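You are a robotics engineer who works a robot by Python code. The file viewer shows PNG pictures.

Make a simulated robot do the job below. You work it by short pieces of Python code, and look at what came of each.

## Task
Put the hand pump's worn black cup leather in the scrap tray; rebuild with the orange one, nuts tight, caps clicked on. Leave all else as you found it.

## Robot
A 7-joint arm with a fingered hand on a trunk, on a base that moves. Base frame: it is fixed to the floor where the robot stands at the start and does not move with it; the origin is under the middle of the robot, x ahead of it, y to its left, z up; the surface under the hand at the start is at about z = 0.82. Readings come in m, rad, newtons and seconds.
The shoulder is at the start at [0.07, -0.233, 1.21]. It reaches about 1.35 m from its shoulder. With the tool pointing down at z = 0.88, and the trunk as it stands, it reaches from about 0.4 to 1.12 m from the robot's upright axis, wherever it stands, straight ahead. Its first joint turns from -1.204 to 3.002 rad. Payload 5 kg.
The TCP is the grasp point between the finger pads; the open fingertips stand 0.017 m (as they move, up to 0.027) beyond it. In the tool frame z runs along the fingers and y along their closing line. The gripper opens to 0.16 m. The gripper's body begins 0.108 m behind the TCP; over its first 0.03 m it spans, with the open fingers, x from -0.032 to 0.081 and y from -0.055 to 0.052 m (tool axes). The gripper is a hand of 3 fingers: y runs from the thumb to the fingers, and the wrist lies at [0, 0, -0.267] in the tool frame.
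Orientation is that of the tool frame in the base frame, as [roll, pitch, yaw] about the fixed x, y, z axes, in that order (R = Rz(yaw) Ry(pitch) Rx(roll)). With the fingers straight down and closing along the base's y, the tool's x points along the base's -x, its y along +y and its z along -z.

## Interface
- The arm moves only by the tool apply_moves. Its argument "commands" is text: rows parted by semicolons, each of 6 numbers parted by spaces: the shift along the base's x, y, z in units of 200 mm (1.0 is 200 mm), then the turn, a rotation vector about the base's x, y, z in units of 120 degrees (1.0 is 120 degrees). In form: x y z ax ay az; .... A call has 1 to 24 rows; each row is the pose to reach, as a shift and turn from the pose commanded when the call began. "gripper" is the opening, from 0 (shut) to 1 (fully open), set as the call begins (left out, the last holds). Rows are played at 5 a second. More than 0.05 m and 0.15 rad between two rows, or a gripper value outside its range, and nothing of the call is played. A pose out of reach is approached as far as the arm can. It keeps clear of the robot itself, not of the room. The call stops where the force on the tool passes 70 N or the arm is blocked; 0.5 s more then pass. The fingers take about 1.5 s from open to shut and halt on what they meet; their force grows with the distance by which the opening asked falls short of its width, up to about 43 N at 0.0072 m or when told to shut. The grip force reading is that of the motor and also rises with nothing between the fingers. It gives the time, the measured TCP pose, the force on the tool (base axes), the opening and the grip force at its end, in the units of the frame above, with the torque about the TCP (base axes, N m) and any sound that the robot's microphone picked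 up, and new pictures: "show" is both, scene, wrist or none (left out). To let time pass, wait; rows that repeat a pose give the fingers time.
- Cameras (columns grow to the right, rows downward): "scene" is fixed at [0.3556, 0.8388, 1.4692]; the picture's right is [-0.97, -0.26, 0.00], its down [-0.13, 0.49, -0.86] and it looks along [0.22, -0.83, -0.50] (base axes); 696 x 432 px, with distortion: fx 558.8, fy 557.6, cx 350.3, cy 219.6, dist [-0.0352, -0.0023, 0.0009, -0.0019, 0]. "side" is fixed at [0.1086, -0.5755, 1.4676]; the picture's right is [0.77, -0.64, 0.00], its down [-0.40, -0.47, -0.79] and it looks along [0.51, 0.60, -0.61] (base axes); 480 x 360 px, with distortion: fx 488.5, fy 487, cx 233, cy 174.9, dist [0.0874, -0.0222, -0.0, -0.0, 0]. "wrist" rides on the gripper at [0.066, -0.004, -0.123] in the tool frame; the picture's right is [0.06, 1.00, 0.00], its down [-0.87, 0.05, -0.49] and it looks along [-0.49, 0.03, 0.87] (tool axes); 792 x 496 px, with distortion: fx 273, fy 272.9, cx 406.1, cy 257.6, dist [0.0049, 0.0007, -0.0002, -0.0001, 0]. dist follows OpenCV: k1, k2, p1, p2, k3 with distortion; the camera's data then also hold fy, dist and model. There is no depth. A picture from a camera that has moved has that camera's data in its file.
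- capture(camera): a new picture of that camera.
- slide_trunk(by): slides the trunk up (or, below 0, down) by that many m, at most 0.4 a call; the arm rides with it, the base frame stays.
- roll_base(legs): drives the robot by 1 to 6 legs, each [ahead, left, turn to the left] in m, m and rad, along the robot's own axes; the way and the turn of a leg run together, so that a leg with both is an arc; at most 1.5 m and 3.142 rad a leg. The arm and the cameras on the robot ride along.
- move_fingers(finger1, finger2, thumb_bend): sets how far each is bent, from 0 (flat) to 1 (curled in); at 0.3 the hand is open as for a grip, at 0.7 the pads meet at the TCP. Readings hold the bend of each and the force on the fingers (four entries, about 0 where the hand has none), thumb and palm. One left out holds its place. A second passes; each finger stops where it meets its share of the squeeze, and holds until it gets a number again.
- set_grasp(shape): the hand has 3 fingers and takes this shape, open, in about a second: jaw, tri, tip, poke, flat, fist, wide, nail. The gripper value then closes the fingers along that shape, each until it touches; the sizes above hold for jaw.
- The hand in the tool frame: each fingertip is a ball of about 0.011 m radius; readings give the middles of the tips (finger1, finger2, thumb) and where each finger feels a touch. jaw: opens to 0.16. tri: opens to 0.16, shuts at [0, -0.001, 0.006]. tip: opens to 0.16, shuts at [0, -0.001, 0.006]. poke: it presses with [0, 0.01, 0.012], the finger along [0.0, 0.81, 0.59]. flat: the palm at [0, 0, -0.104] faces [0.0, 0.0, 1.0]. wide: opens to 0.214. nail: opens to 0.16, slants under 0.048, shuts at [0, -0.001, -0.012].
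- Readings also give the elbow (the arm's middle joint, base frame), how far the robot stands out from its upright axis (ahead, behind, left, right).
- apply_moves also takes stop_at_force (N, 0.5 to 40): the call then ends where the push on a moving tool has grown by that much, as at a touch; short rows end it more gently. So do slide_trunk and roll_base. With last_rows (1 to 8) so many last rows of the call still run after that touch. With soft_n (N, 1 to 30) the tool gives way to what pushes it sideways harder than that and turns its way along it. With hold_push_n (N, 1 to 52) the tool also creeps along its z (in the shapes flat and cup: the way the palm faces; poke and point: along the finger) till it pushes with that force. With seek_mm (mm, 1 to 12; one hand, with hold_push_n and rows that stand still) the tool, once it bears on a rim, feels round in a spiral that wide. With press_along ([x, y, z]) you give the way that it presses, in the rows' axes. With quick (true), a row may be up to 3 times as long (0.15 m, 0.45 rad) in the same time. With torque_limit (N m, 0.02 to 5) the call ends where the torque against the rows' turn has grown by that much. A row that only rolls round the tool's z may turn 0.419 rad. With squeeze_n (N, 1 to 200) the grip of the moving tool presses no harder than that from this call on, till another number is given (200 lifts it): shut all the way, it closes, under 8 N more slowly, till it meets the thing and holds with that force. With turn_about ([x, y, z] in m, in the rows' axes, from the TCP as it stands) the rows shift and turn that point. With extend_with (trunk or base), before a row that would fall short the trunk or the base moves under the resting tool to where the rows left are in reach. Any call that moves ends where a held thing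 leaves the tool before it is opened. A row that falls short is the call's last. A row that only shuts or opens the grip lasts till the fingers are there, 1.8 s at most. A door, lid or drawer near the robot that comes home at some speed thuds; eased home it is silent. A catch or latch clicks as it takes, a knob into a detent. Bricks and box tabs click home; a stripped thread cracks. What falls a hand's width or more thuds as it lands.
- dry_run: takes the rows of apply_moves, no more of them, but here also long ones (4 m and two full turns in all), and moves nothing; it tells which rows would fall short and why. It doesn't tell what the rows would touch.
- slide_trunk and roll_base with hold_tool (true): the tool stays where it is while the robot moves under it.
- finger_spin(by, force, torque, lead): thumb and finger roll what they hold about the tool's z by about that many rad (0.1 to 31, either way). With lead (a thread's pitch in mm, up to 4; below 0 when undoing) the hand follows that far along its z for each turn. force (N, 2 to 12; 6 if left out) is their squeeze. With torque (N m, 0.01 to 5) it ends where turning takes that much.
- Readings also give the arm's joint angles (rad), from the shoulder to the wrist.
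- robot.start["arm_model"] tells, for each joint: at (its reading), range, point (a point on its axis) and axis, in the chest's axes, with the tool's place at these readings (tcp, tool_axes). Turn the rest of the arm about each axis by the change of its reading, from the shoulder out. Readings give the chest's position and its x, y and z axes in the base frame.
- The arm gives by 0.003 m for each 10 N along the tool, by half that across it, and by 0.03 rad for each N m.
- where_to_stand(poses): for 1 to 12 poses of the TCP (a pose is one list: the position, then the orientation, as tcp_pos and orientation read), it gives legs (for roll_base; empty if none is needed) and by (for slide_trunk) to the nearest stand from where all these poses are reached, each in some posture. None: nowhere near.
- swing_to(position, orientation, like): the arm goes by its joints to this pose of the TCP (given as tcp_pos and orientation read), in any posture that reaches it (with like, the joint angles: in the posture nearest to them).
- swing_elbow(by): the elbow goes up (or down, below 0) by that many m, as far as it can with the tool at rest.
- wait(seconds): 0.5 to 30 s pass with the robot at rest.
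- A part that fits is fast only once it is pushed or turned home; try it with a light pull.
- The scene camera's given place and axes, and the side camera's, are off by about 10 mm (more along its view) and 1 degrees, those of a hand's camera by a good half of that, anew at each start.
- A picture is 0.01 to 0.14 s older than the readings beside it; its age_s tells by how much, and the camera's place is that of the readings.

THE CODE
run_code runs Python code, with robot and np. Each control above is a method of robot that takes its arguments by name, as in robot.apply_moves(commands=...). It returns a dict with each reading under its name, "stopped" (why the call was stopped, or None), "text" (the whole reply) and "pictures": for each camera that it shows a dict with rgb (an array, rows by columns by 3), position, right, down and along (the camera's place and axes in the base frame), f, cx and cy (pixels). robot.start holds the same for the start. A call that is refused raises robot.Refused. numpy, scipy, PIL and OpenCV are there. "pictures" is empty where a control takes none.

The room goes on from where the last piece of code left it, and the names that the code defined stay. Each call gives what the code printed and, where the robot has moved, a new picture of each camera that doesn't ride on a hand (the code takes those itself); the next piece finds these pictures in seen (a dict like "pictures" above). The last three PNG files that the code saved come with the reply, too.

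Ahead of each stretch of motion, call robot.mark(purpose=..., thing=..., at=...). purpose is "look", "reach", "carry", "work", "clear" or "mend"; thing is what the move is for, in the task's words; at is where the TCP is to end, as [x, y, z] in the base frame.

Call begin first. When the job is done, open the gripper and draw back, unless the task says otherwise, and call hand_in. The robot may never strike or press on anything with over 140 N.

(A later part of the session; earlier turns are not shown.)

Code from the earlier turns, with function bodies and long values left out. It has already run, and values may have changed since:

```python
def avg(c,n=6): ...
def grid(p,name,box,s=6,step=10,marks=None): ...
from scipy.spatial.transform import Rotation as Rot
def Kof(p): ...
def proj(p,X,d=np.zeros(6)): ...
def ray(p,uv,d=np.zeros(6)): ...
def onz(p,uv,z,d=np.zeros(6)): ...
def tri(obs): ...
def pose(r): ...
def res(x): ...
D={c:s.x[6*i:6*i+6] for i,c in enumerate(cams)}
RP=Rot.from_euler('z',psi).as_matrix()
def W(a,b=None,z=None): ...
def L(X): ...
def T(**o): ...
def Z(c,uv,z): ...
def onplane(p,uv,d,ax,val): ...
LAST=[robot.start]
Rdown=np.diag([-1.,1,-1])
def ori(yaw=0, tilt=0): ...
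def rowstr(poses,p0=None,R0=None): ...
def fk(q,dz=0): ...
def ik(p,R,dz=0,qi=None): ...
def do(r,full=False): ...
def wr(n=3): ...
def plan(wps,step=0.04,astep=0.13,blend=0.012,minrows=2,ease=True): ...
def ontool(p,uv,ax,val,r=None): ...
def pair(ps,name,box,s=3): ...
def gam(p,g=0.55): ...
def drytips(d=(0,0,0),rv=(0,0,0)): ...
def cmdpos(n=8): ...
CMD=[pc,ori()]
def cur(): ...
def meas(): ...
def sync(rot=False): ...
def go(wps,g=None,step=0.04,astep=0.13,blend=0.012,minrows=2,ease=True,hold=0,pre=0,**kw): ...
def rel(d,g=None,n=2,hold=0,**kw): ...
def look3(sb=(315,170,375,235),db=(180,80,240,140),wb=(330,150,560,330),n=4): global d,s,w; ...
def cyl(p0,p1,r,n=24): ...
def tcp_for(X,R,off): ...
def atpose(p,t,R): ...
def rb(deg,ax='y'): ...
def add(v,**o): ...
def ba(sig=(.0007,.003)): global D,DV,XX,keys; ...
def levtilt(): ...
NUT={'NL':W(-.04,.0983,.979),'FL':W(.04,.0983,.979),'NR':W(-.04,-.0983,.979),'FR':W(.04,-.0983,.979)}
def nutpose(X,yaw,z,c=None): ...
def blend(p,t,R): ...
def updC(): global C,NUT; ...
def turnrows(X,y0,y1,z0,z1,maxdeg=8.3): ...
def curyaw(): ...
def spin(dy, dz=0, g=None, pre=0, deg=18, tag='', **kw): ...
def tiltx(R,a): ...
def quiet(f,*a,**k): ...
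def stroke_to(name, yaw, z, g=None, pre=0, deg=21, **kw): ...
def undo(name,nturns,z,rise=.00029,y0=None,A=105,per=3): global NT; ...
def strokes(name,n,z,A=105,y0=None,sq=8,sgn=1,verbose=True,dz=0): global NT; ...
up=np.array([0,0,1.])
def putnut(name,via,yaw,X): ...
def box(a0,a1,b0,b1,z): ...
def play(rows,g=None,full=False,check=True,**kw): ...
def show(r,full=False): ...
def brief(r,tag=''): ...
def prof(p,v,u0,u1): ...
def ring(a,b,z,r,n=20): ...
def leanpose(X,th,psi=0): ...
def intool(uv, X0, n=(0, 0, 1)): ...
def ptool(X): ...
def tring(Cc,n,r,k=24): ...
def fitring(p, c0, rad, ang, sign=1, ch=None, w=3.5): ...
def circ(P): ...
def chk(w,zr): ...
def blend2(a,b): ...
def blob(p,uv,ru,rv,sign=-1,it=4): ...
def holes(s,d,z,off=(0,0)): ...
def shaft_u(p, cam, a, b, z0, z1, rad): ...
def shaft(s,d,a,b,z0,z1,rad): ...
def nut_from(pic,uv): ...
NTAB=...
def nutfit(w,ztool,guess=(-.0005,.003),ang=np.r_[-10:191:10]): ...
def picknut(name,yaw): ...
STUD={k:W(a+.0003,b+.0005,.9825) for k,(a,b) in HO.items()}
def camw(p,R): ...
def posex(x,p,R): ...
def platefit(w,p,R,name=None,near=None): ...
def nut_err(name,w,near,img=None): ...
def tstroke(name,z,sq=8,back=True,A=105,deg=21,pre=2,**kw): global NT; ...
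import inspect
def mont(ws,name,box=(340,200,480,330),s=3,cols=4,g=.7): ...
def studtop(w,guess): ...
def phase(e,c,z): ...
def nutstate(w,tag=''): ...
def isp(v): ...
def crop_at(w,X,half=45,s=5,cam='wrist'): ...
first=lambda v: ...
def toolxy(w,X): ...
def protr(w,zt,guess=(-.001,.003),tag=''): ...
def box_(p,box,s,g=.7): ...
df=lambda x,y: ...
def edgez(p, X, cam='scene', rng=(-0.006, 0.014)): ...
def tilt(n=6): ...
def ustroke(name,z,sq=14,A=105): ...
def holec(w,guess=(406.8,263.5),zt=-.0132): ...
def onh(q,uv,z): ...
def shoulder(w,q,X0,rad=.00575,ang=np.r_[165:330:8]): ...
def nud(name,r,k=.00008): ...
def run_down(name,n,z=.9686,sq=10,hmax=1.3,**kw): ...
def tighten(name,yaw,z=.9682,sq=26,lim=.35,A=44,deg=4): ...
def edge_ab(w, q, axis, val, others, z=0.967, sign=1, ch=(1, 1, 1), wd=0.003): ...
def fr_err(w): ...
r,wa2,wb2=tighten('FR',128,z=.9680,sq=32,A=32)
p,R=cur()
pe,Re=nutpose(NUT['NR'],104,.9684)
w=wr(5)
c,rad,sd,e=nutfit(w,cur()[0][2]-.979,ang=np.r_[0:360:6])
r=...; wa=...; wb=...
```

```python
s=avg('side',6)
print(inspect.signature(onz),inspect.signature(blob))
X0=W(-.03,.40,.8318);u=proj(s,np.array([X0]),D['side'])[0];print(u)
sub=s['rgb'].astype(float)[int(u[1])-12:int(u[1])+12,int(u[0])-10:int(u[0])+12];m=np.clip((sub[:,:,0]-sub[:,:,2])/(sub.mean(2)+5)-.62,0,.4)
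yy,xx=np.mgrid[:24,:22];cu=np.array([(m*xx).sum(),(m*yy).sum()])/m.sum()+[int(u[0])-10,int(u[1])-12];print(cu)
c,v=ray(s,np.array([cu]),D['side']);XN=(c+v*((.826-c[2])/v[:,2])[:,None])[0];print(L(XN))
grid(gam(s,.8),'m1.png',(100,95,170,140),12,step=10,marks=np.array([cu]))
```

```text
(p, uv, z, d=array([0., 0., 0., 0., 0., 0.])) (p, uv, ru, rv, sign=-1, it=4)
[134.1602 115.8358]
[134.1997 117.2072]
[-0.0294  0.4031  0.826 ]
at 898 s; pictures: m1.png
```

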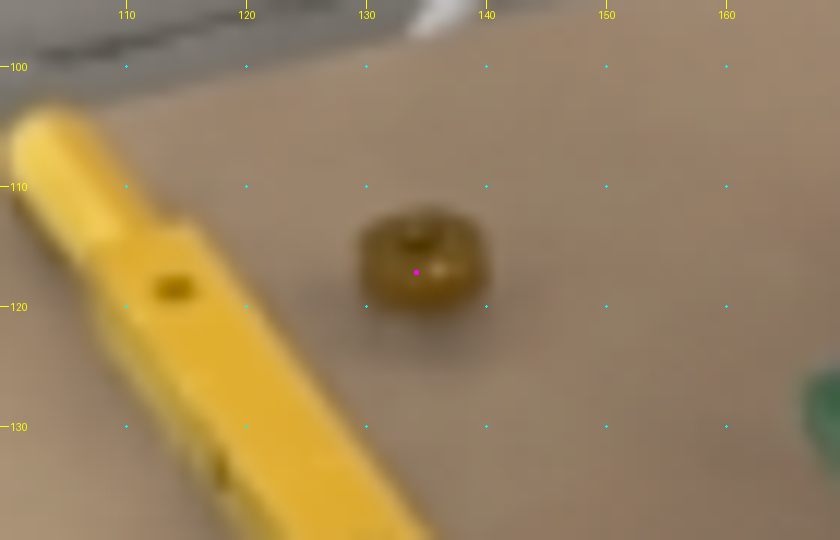

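```python
NTAB['NL']=W(-.029,.402,.8318)
def untilt(nom=(.15,.5)):
    # take up the tilt that the torque stops have left in the commanded pose
    pm,Rm=meas();e=Rot.from_matrix(RP.T@Rm@Rdown).as_euler('xyz',degrees=True);y=curyaw()
    Rn=RP@Rot.from_euler('xyz',[nom[0],nom[1],e[2]],degrees=True).as_matrix()@Rdown.T
    dR=Rm@Rn.T;rv=Rot.from_matrix(dR).as_rotvec();rv[2]=0;print('tilt taken up',np.degrees(rv).round(2));CMD[1]=Rot.from_rotvec(rv).as_matrix()@CMD[1]
p,R=cur()
robot.mark(purpose='clear',thing='near-right nut',at=[float(x) for x in p+up*.08])
r=go([(p+up*.03,R)],g=.031,pre=2,step=.02,ease=False);brief(r)
untilt()
pe,Re=nutpose(NTAB['NL'],176,.8196)
robot.mark(purpose='reach',thing='near-left nut',at=[float(x) for x in pe])
r=go([(p+up*.085,ori(97)),(W(-.04,.14,1.055),ori(135)),(W(-.03,.36,.94),ori(170)),(pe+up*.06,Re),(pe+up*.03,Re)],blend=.02);brief(r)
w=wr(4);grid(gam(w,.7),'w.png',(250,130,560,380),3,step=50)
print(nutfit(w,cur()[0][2]-.8318)[:3]);tilt()
```

```text
t 899.9 [-0.0398 -0.097   0.9981] rpy [ 0.9  0.8 92.1] F [-0.2  0.2  0.2] Tq [-0.04 -0.02  0.03] op 0.0308 ff [0.0, 0.0, 0.0] y [26.1, 25.6, -28.1]  
tilt taken up [-0.19  0.78  0.  ]
 t 904.7 [-0.0267  0.4053  0.8497] rpy [  0.    0.5 175.5] F [0.1 0.5 0.4] Tq [ 0.03  0.02 -0.01] op 0.0307 ff [0.0, 0.0, 0.1] y [26.1, 25.6, -28.1]  
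(array([-0.0038,  0.0037,  0.0178]), np.float64(0.014086843365650548), np.float64(0.00018919375493281002))
plate edge up by [ 0.3  0.1  1.5  0.4  1.  -4.2 -2.3]
at 905 s; pictures: scene, side, w.png
```

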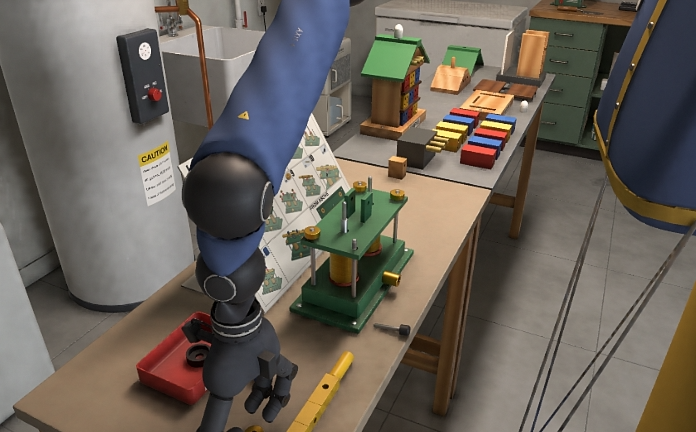

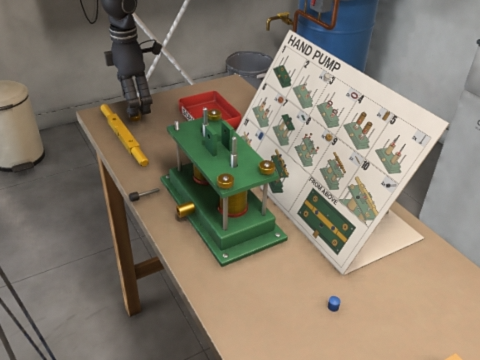

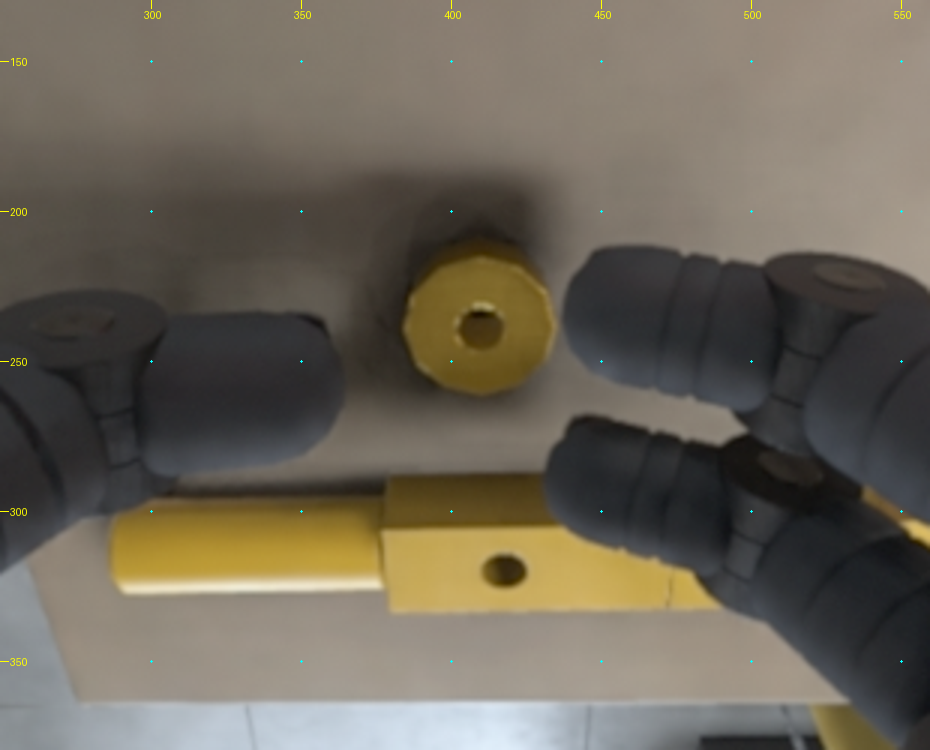

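```python
wLV=(wr(6),cur())
w0,w1=picknut('NL',176)
robot.mark(purpose='carry',thing='near-left nut',at=[float(x) for x in nutpose(STUD['NL'],176,.969)[0]])
r=rel([0,0,.016],n=2);brief(r)
w2=wr(5);mont([w0,w1,w2],'m1.png',cols=3,s=4);NH,e=holec(w2,zt=-.0128)
```

```text
nut in tool [-0.0039  0.0037  0.0178] 0.0141 0.00021
 t 905.8 [-0.031   0.4025  0.826 ] rpy [  0.    0.5 175.5] F [ 0.3 -0.5 -0.1] Tq [0.02 0.02 0.04] op 0.0307 ff [0.0, 0.0, 0.0] y [26.1, 25.6, -28.1]  
    touch: [-, [-0.0216, 0.0202, -0.0011], [-0.0004, -0.0277, -0.0004]]
    stopped in row 3: the force on the tool changed by as much as was asked; the commanded pose now lies on the row's line, as far along as the tool got
    cmd [-0.0317  0.4037  0.8185]
 t 907.2 [-0.0318  0.4036  0.8186] rpy [ -0.    0.5 175.6] F [ 0.  -0.7  0.5] Tq [ 0.04  0.03 -0.01] op 0.0314 ff [0.0, 0.8, 0.3] y [26.1, 26.0, -28.1] stopped in row 3: the force on the tool changed by as much as was asked; the commanded pose now lies on the row's line, as far along as the tool got 
    mean force: [0.1, -0.16, 0.43]
    touch: [[0.0102, 0.0143, -0.0118], -, [-0.0002, -0.01, -0.0139]]
 t 908.5 [-0.0314  0.4032  0.8185] rpy [ -0.    0.5 175.6] F [0.1 0.5 0.2] Tq [-0.04  0.03  0.01] op 0.021 ff [1.2, 0.1, 1.0] y [20.6, 19.8, -21.4]  
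    touch: [[0.0085, 0.0134, -0.0123], -, [-0.0009, -0.0101, -0.0134]]
 t 909.5 [-0.031   0.4031  0.8351] rpy [ -0.    0.5 175.6] F [ 0.1 -0.1 -1.3] Tq [ 0.   -0.01  0.02] op 0.0202 ff [0.8, 0.3, 0.9] y [19.7, 19.8, -21.4]  
hole px [406.73 261.46] tool [ -0.23   1.93 -12.8 ] rad 4.06 sd 0.09
at 910 s; pictures: scene, side, m1.png
```

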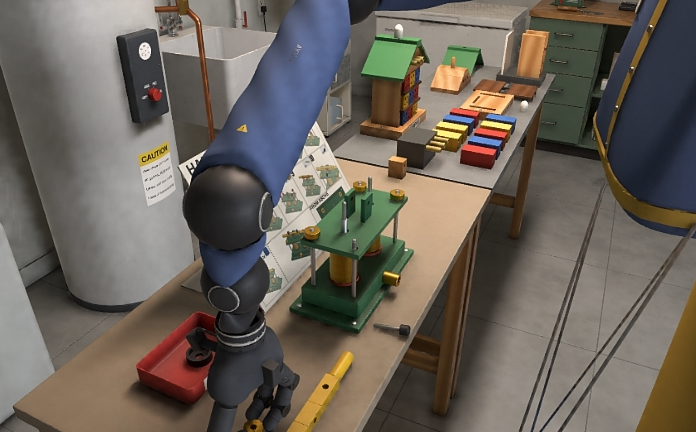

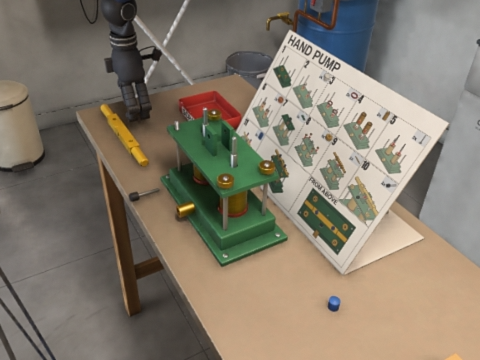

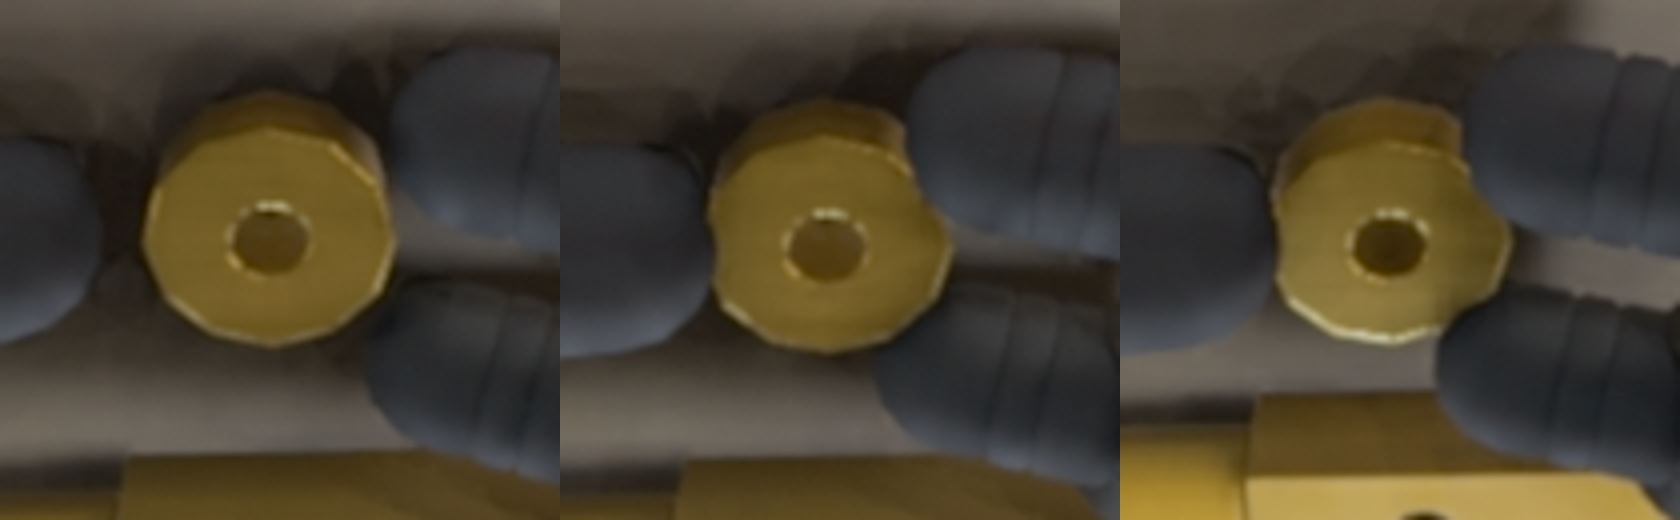

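```python
print(LAST[0]['text'][:420])
robot.mark(purpose='mend',thing='near-left nut',at=[float(x) for x in cur()[0]-up*.0155])
r=rel([0,0,-.0155],n=4);brief(r)
r=rel([0,0,0],g=.006,n=4,squeeze_n=7);brief(r)
w1=wr(4)
if r['finger forces'][4]>2.8:
    robot.mark(purpose='carry',thing='near-left nut',at=[float(x) for x in nutpose(STUD['NL'],176,.969)[0]])
    r=rel([0,0,.016],n=2);brief(r)
w2=wr(5);mont([w0,w1,w2],'m1.png',cols=3,s=4);NH,e=holec(w2,zt=-.0128)
```

```text
t: 909.5
tcp_pos: [0.6022, 0.3908, 0.8351]
orientation: [-3.141, -0.009, -0.265]
force: [0.1, -0.1, -1.3]
ft_torque: [0.0, -0.01, 0.02]
opening: 0.0202
finger_force: 4.8
shape: nail
bend: [0.71, 0.71, 0.56]
finger forces: [0.8, 0.3, 0.1, 0.1, 0.9, 0.1]
fingertips: [[0.0148, 0.0197, -0.0121], [-0.0154, 0.0198, -0.0137], [0.0, -0.0214, -0.0141]]
touch: [[0.0085, 0.0134, -0.0123], -, [-0.0009, -0.0101, -0.0134]]
joint a
    touch: [[0.0087, 0.0127, -0.0115], [-0.009, 0.0124, -0.0121], [0.0008, -0.0099, -0.0144]]
 t 910.7 [-0.0312  0.4038  0.8197] rpy [ -0.    0.5 175.4] F [-0.   1.6  2.9] Tq [-0.02  0.05 -0.02] op 0.0181 ff [2.9, 1.2, 4.0] y [18.8, 18.5, -19.4]  
    mean force: [0.89, 0.58, 2.69]
    touch: [[0.0094, 0.0136, -0.0118], [-0.0092, 0.0126, -0.013], [-0.0001, -0.0103, -0.0144]]
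 t 911.7 [-0.0313  0.404   0.8196] rpy [ -0.1   0.5 175.6] F [0.5 1.2 3. ] Tq [-0.02  0.01 -0.03] op 0.0171 ff [3.8, 2.1, 6.1] y [18.8, 17.8, -19.4]  
    touch: [[0.0088, 0.0133, -0.0117], [-0.0085, 0.0133, -0.0124], [-0.0003, -0.009, -0.0132]]
 t 912.6 [-0.0313  0.4031  0.8346] rpy [ -0.1   0.6 175.6] F [0.7 0.6 0.1] Tq [ 0.    0.   -0.03] op 0.0168 ff [2.5, 1.9, 3.6] y [18.8, 18.6, -19.4]  
hole px [407.19 261.69] tool [ -0.34   2.14 -12.8 ] rad 4.24 sd 0.09
at 913 s; pictures: scene, side, m1.png
```

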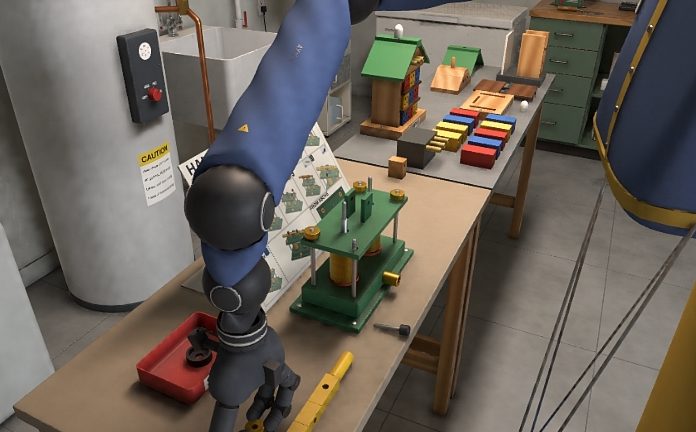

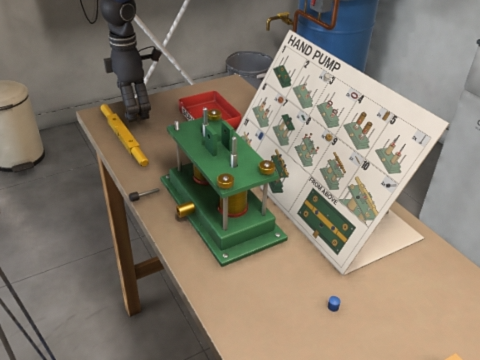

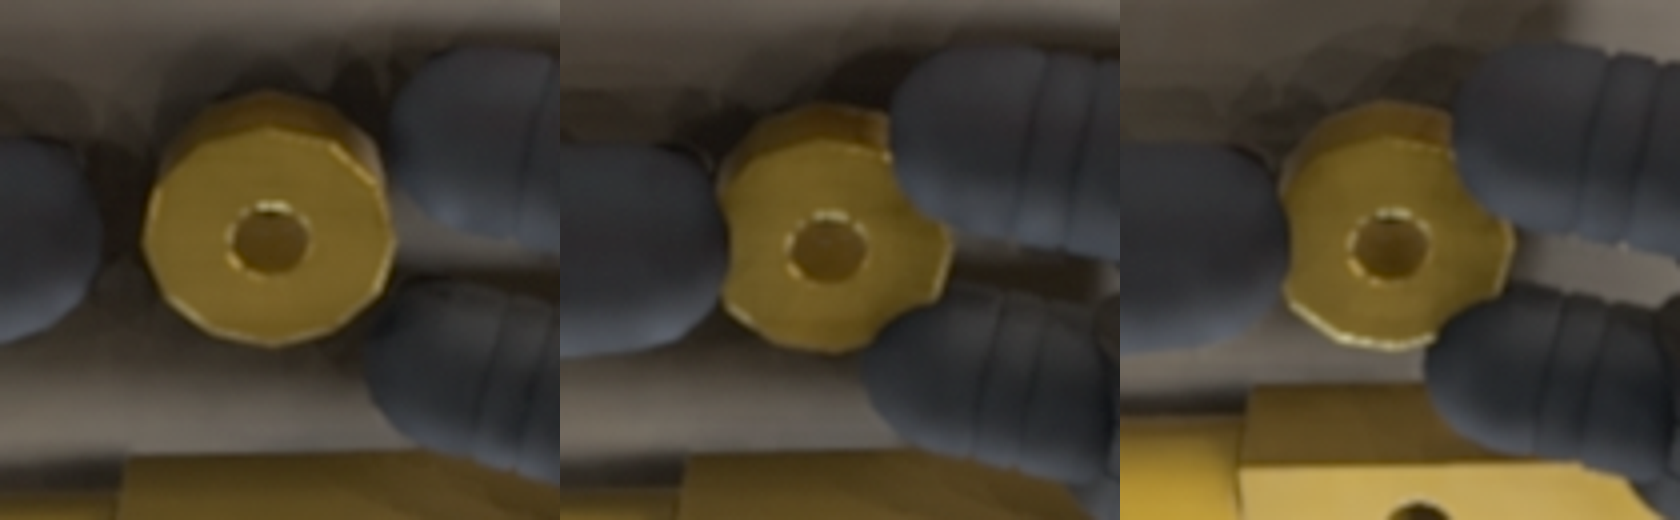

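```python
ph,Rh=nutpose(STUD['NL']+RP@np.array([.0005,.001,0]),176,1.028,c=np.array([NH[0],NH[1],0]))
p,R=cur()
r=go([(p+up*.06,R),(W(-.035,.30,.99),R),(W(-.04,.18,1.035),R),(ph,Rh)],blend=.03);brief(r)
wh=wr(6);p,R=cur();pf,Rf=platefit(wh,p,R,'m1.png',near=.114)
NH,e=holec(wh,zt=-.0126)
M=ptool(tring(np.array([NH[0],NH[1],p[2]-.9825]),[0,0,1],.004))
grid(gam(wh,.9),'w.png',(385,192,430,237),18,step=5,marks=M)
```

```text
touch: [[0.0091, 0.0129, -0.0118], [-0.0092, 0.0117, -0.0125], [0.0002, -0.0097, -0.0128]]
 t 916.1 [-0.0403  0.1018  1.0274] rpy [ -0.2   0.5 175.6] F [-0.2  0.2 -0.3] Tq [ 0.05  0.02 -0.01] op 0.0167 ff [3.1, 1.8, 3.9] y [18.5, 18.6, -19.4]  
platefit [ 1.65 -2.55 -2.39 -0.6 ] n 63 rms 0.16 sd [0.06 0.08 0.19 0.04]
hole px [407.   262.06] tool [ -0.66   2.08 -12.6 ] rad 4.11 sd 0.29
at 916 s; pictures: scene, side, m1.png, w.png
```

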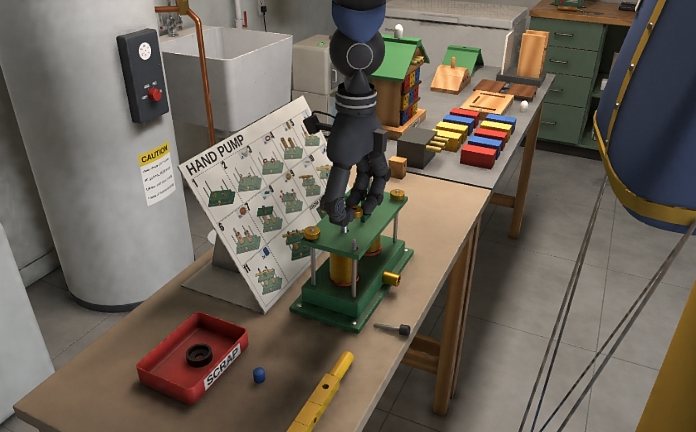

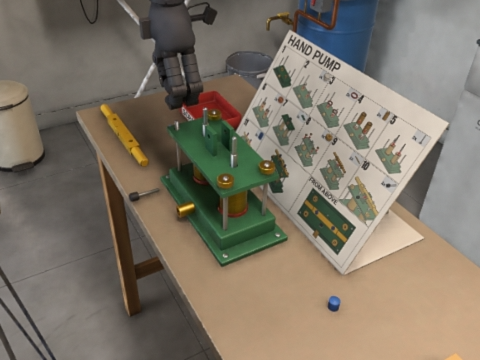

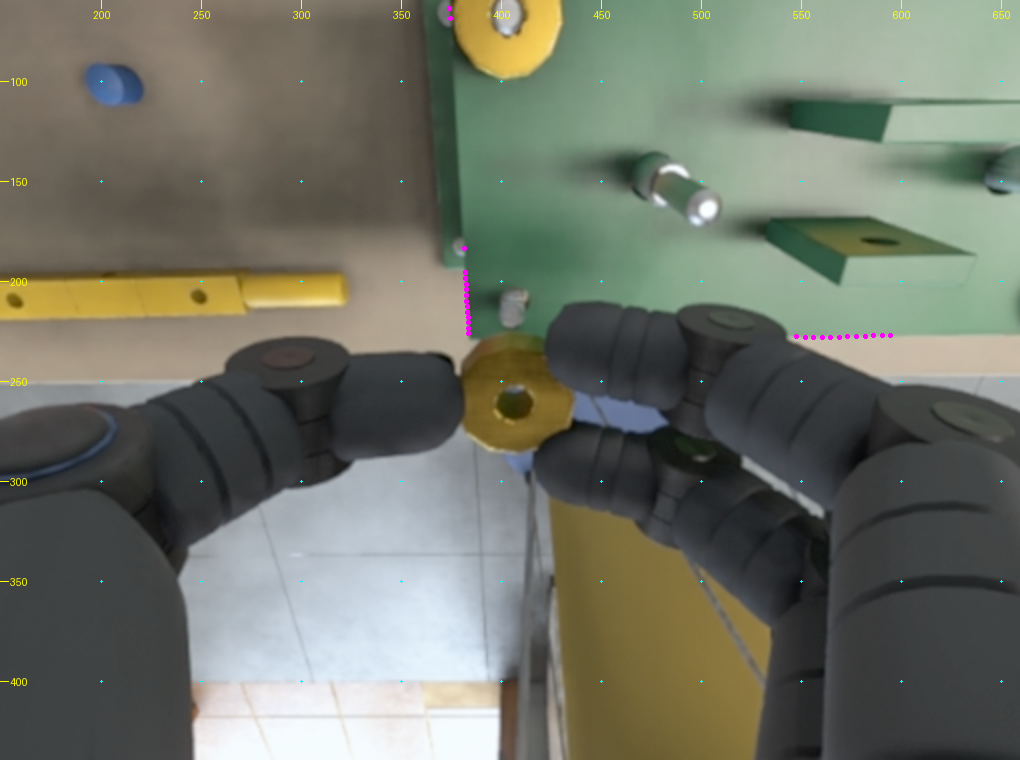

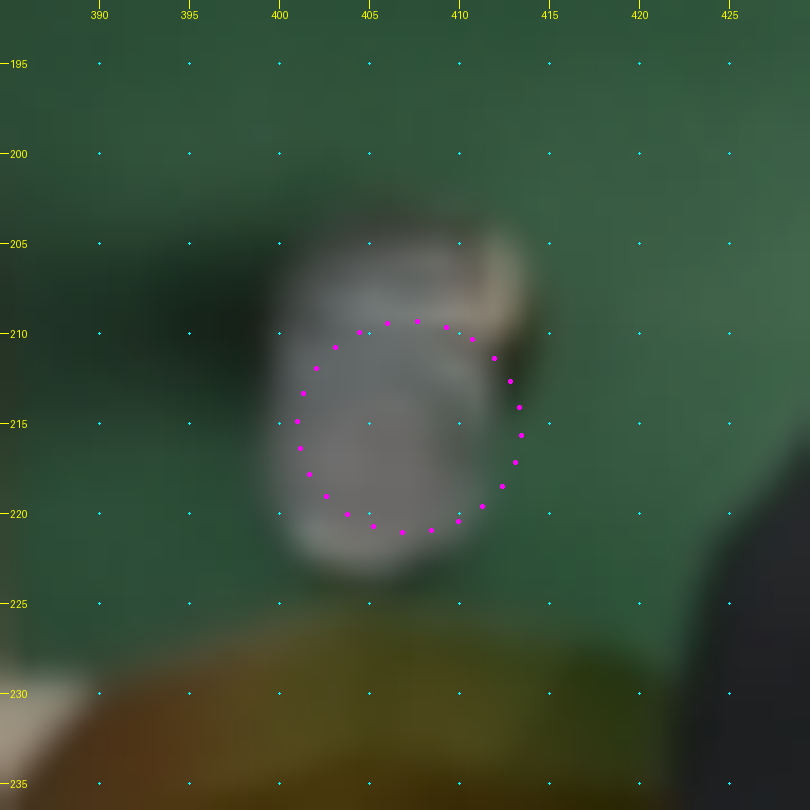

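```python
q=camw(p-up*.001,R);XS=onh(q,(405.7,217.4),.9825);NB=np.array([NH[0]+.0004,NH[1],0]);XN=p+R@NB
XR0,e,sd=shoulder(wh,q,onh(q,(484.5,151.5),.990));print('stud',L(XS),'nut',L(XN),'shoulder',L(XR0),sd)
SR=XS-XR0
def nl_err(w):
    p2,R2=cur();XR1,e,sd=shoulder(w,camw(p2-up*.001,R2),XR0);d_=(RP.T@(SR-(p2+R2@NB-XR1)))[:2];print('to go',d_*1e3,'sd %.2f'%(sd*1e3));return d_,e
dxy=XS-XN;dxy[2]=0
r=go([(p+dxy-up*.015,R),(np.r_[(p+dxy)[:2],.9855],R)],step=.02,blend=0);brief(r)
w=wr(6);d_,e=nl_err(w);platefit(w,*cur(),None,near=.114);holec(w,zt=-.0126)
grid(gam(w,.8),'w.png',(330,100,630,330),4,step=20,marks=e)
```

```text
stud [-0.0406  0.1009  0.9825] nut [-0.0391  0.0999  1.028 ] shoulder [-0.0008  0.057   0.99  ] 0.0004140309699438288
    touch: [[0.0082, 0.0133, -0.0123], [-0.0089, 0.0125, -0.0129], [-0.0001, -0.0101, -0.0127]]
 t 917.1 [-0.04    0.1025  0.9857] rpy [ -0.1   0.5 175.6] F [ 0.2 -0.1 -0.9] Tq [ 0.01  0.   -0.01] op 0.0167 ff [3.1, 1.7, 3.8] y [18.5, 18.6, -19.4]  
to go [0.6576 0.5038] sd 0.44
platefit [ 0.32 -2.79 -0.43 -0.38] n 15 rms 0.16 sd [2.01 0.44 3.52 0.08]
hole px [406.97 261.67] tool [ -0.45   2.05 -12.6 ] rad 4.31 sd 0.14
at 917 s; pictures: scene, side, w.png
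```

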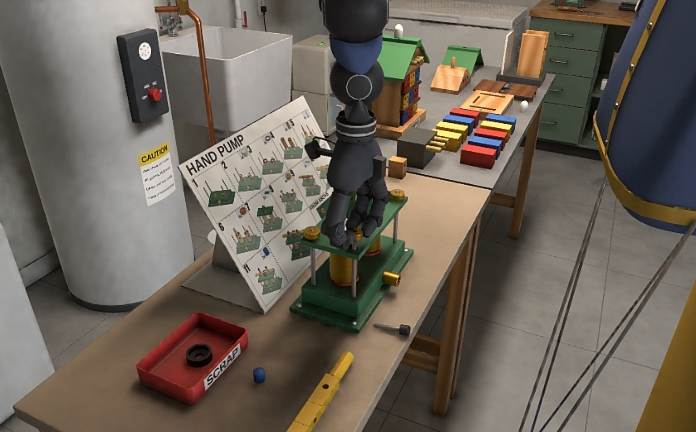

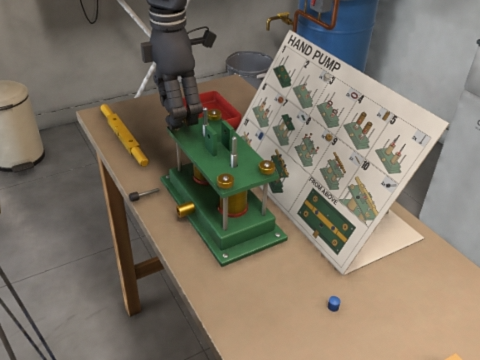

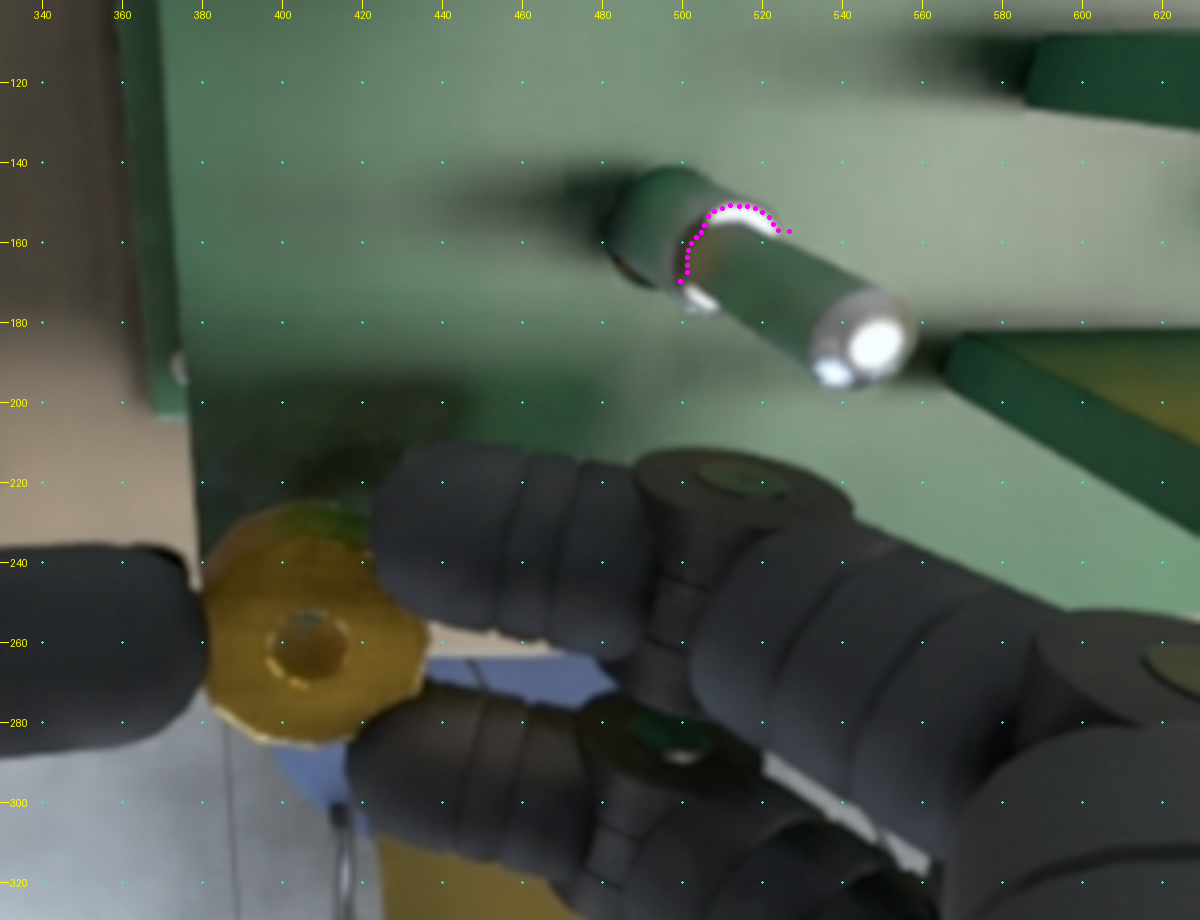

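```python
def nl_err(w,dz1=-.0015,dz2=-.001):
    p2,R2=cur();q=camw(ph+up*dz1,Rh);q2=camw(p2+up*dz2,R2);XS=onh(q,(405.7,217.4),.9825);XN=p2+R2@NB
    ea,s1,E1=edge_ab(wh,q,0,-.0135,np.arange(-.008,.014,.002),sign=1,wd=.003);eb,s2,E2=edge_ab(wh,q,1,.1165,np.arange(-.040,-.029,.001),sign=1,ch=(1,0,0))
    ea2,s3,E3=edge_ab(w,q2,0,ea,np.arange(-.008,.014,.002),sign=1,wd=.002);eb2,s4,E4=edge_ab(w,q2,1,eb,np.arange(-.040,-.029,.001),sign=1,ch=(1,0,0))
    e=(RP.T@((XS-W(ea,eb,0))-(XN-W(ea2,eb2,0))))[:2];print(np.round([ea,eb,ea2,eb2],4),'to go',e*1e3,np.round([s1,s2,s3,s4],4));return e,np.r_[E3,E4]
for dz in ((-.0024,-.001),(-.001,0),(-.0015,-.001)): d_,e=nl_err(w,*dz)
grid(gam(w,.8),'w.png',(330,100,700,330),3,step=20,marks=e)
```

```text
[-0.0131  0.1166 -0.0124  0.1168] to go [1.2618 0.1371] [0.     0.     0.0001 0.0001]
[-0.0134  0.1167 -0.0127  0.1169] to go [0.75 0.15] [0.0001 0.0001 0.0001 0.0001]
[-0.0133  0.1167 -0.0124  0.1168] to go [1.1007 0.0954] [0.     0.0001 0.0001 0.0001]
at 917 s; pictures: w.png
```

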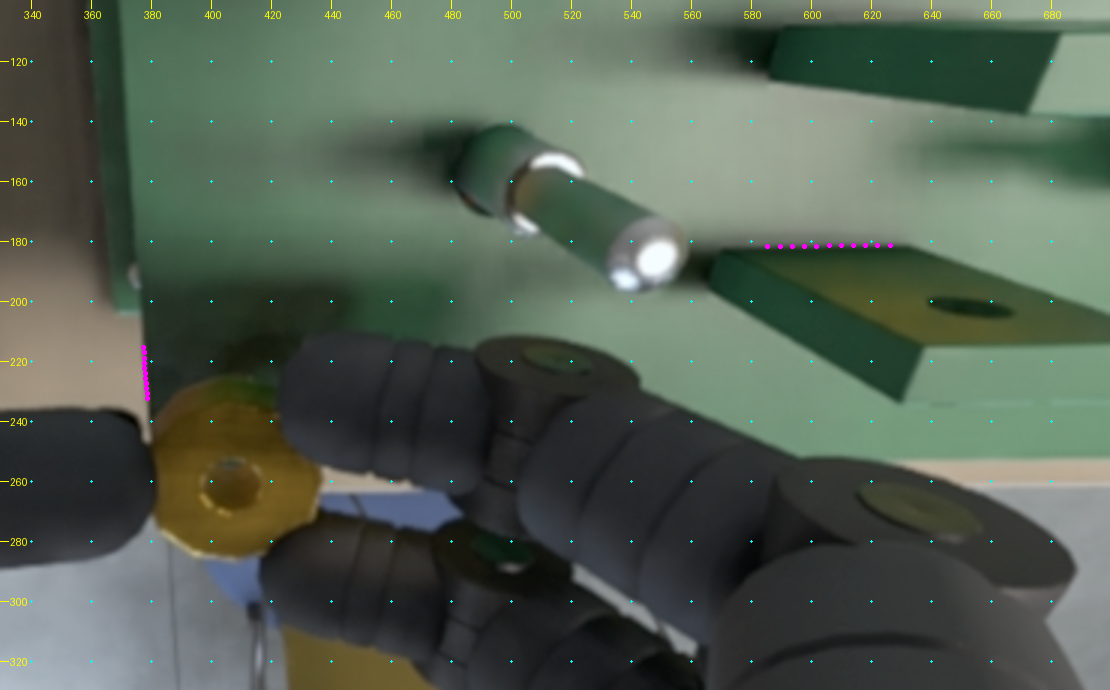

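```python
p,R=cur();p1=p+RP@np.array([.0007,.0001,-.0015])
r=go([(p1,R),(np.r_[p1[:2],.9685],R)],step=.002,blend=0,ease=False,stop_at_force=2.8);brief(r)
w=wr(5);nl_err(w);grid(gam(w,.8),'w.png',(350,205,470,315),8,step=20)
```

```text
touch: [[0.0096, 0.0128, -0.0124], [-0.0092, 0.0129, -0.0125], [0.0001, -0.0088, -0.013]]
    stopped in row 9: the force on the tool changed by as much as was asked; the commanded pose now lies on the row's line, as far along as the tool got
    cmd [-0.0394  0.1032  0.9701]
 t 919.6 [-0.0399  0.1024  0.9694] rpy [ -0.1   0.5 175.4] F [-1.2 -1.9  0.6] Tq [0.01 0.   0.01] op 0.0172 ff [3.6, 3.2, 3.8] y [18.5, 18.6, -18.9] stopped in row 9: the force on the tool changed by as much as was asked; the commanded pose now lies on the row's line, as far along as the tool got 
[-0.0133  0.1167 -0.0121  0.1164] to go [ 0.7429 -0.5156] [0.     0.0001 0.0001 0.0009]
at 920 s; pictures: scene, side, w.png
```

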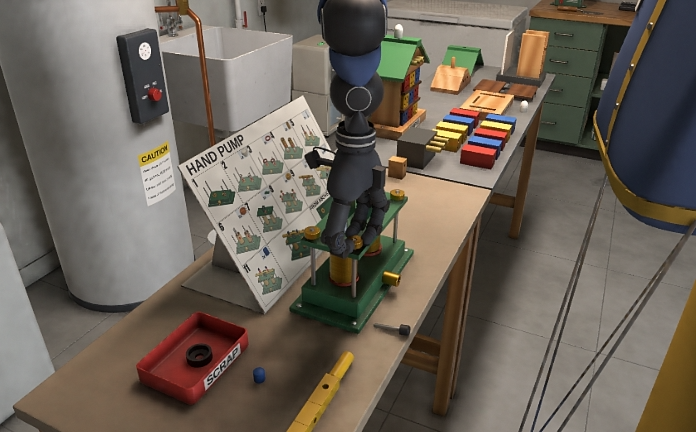

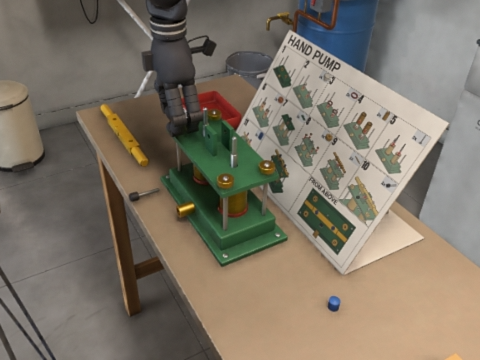

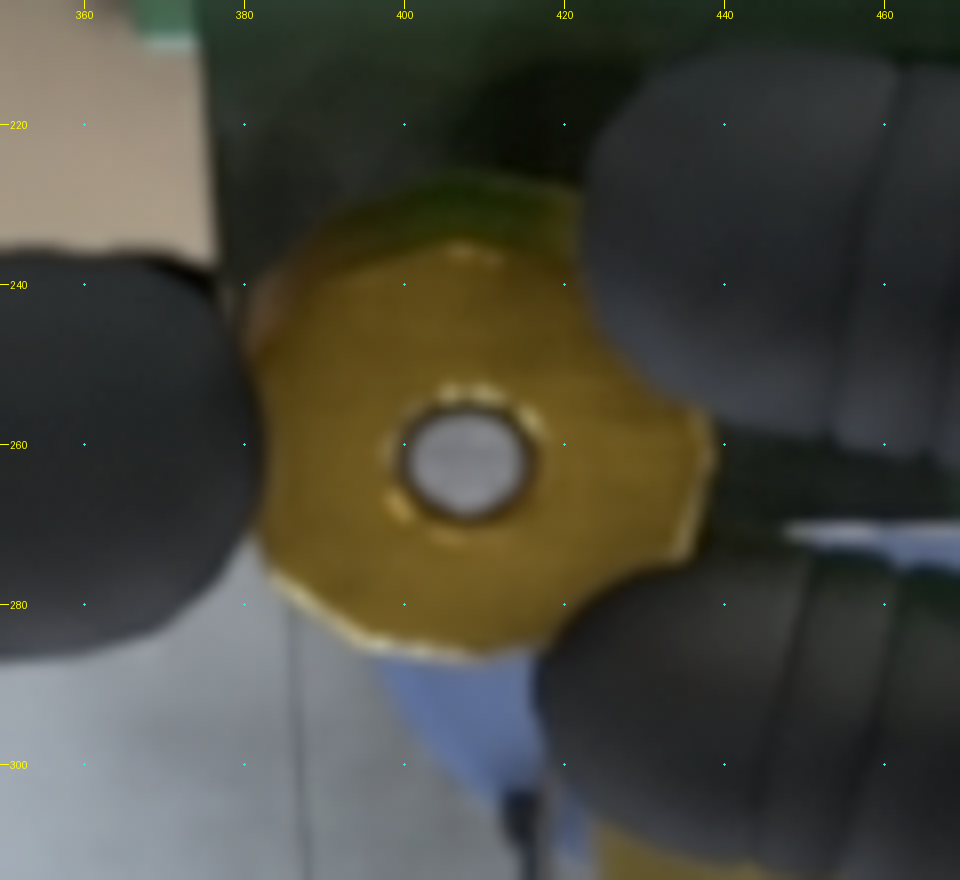

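```python
assert abs(curyaw()-176)<2
p,R=cur();NUT['NL']=p+R@np.array([NH[0],NH[1],0])+RP@np.array([-.0004,-.0008,0]);NT=0;WS=[]
robot.mark(purpose='work',thing='near-left nut',at=[float(x) for x in p])
r=tstroke('NL',.9692,back=False,deg=15)
if not r['stopped'] and np.linalg.norm(r['force'])<10:
    nud('NL',r);r=run_down('NL',3,z=.9688,hmax=5)
mont(WS+[wr(3)],'m1.png')
```

```text
0.29 t 921.5 [-0.0389  0.0986  0.9696] rpy [ 0.1  0.2 70.5] F [ 3.3 -3.9  2.6] Tq [0.04 0.01 0.02] op 0.0169 ff [4.7, 1.8, 7.5] y [18.0, 17.8, -20.0]  
0.58 t 926.9 [-0.0379  0.0987  0.9684] rpy [ 0.1  0.4 70.6] F [-0.9 -2.8  1.8] Tq [ 0.03 -0.    0.02] op 0.0165 ff [5.8, 4.0, 7.5] y [16.7, 17.1, -20.2]  
 [ -2.2   2.7 -12. ] rad 14.18 sd 0.23 h -0.94
0.88 t 931.6 [-0.0379  0.0974  0.9692] rpy [ 0.1  0.6 70.3] F [-0.2  0.5  0. ] Tq [ 0.   -0.01 -0.03] op 0.0167 ff [4.4, 4.1, 6.7] y [17.8, 17.6, -19.1]  
 [ -3.2   2.6 -11.1] rad 14.26 sd 0.23 h -0.47
1.17 t 936.2 [-0.0392  0.0992  0.9699] rpy [-0.   0.7 70.5] F [-2.1 -2.1  2.5] Tq [ 0.03 -0.01  0.05] op 0.0163 ff [5.2, 4.6, 6.7] y [18.1, 18.8, -19.0]  
 [ -2.4   1.5 -12.5] rad 14.03 sd 0.24 h -0.30
at 936 s; pictures: scene, side, m1.png
```

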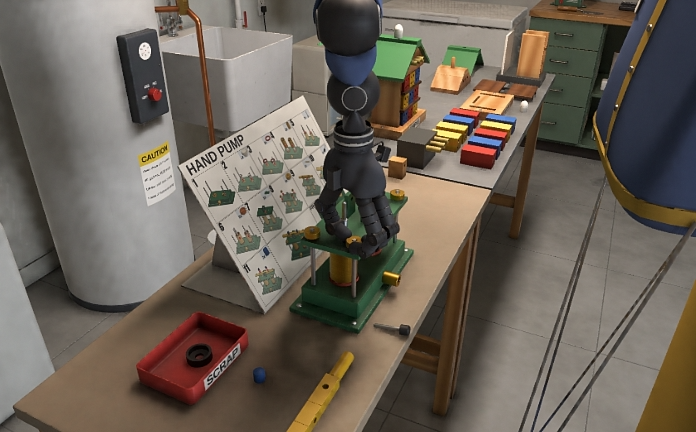

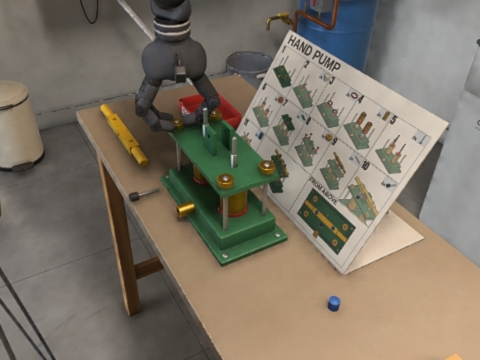

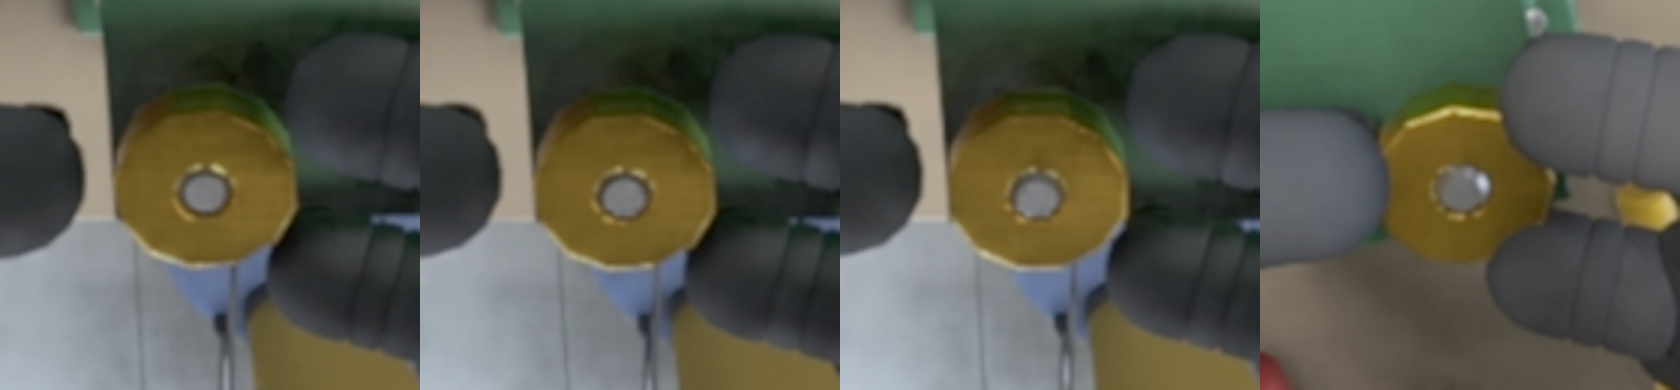

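```python
r=run_down('NL',6,z=.9686,hmax=1.7)
if r is not None and not r['stopped'] and r['ft_torque'][2]<.13:
    r=run_down('NL',4,z=.9682,sq=24,hmax=3.0,deg=12,pre=3,torque_limit=.25)
mont(WS[-7:]+[wr(3)],'m1.png');tilt()
```

```text
1.46 t 940.9 [-0.0379  0.0979  0.9686] rpy [-0.   0.7 70.4] F [-0.3 -2.9  1.2] Tq [0.01 0.   0.02] op 0.0157 ff [5.9, 4.1, 8.5] y [16.1, 18.1, -20.0]  
 [ -1.9   2.2 -11.9] rad 14.05 sd 0.24 h 0.28
1.75 t 945.6 [-0.0389  0.0984  0.9701] rpy [ 0.1  0.8 70.5] F [-3.4 -3.2  3.2] Tq [0.   0.   0.05] op 0.017 ff [6.6, 4.6, 6.3] y [17.7, 18.2, -20.4]  
 [ -2.5   1.3 -10.1] rad 14.20 sd 0.23 h 0.55
2.04 t 951.6 [-0.0375  0.0975  0.969 ] rpy [-0.1  0.7 70.7] F [-0.2  0.7 -0.5] Tq [-0.   -0.04  0.03] op 0.0157 ff [5.7, 4.8, 7.5] y [17.4, 18.8, -20.4]  
 [ -2.2   1.6 -10.8] rad 14.14 sd 0.24 h 0.86
2.33 t 956.5 [-0.0375  0.097   0.9689] rpy [ 0.2  0.7 70.5] F [-4.1 -1.   3.6] Tq [-0.05 -0.02  0.03] op 0.0167 ff [8.0, 4.7, 6.5] y [18.2, 18.2, -19.4]  
 [-2.8  0.9 -9.7] rad 14.20 sd 0.20 h 1.10
2.62 t 962.4 [-0.0381  0.0987  0.9686] rpy [ 0.1  0.6 70.1] F [-2.8  3.1  2. ] Tq [ 0.01 -0.02  0.03] op 0.0163 ff [5.1, 4.9, 5.6] y [16.8, 17.7, -20.3]  
 [ -0.6   1.6 -10.8] rad 14.03 sd 0.24 h 1.26
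2.92 t 967.3 [-0.0391  0.0993  0.9687] rpy [ 0.3  0.5 70.5] F [-2.2 -3.1  1.7] Tq [-0.02  0.01  0.03] op 0.018 ff [7.0, 4.2, 6.0] y [17.9, 19.6, -20.6]  
 [-1.3  1.8 -8.8] rad 14.29 sd 0.22 h 1.80
3.21 t 973.6 [-0.0378  0.0993  0.9678] rpy [ 0.5  0.6 70.7] F [2.2 3.  0.4] Tq [0.01 0.08 0.05] op 0.0172 ff [9.4, 11.2, 19.0] y [18.9, 19.4, -20.9]  
 [-0.7  1.1 -9.8] rad 14.11 sd 0.23 h 2.26
3.50 t 979.1 [-0.0392  0.0983  0.9684] rpy [ 0.   0.7 71.1] F [-0.2 -1.1 -0.5] Tq [-0.01  0.1   0.25] op 0.0166 ff [14.6, 11.5, 20.5] y [18.3, 19.2, -19.9]  
plate edge up by [ 0.2  0.1  1.4  0.   0.8 -4.6 -2.3]
at 979 s; pictures: scene, side, m1.png
```

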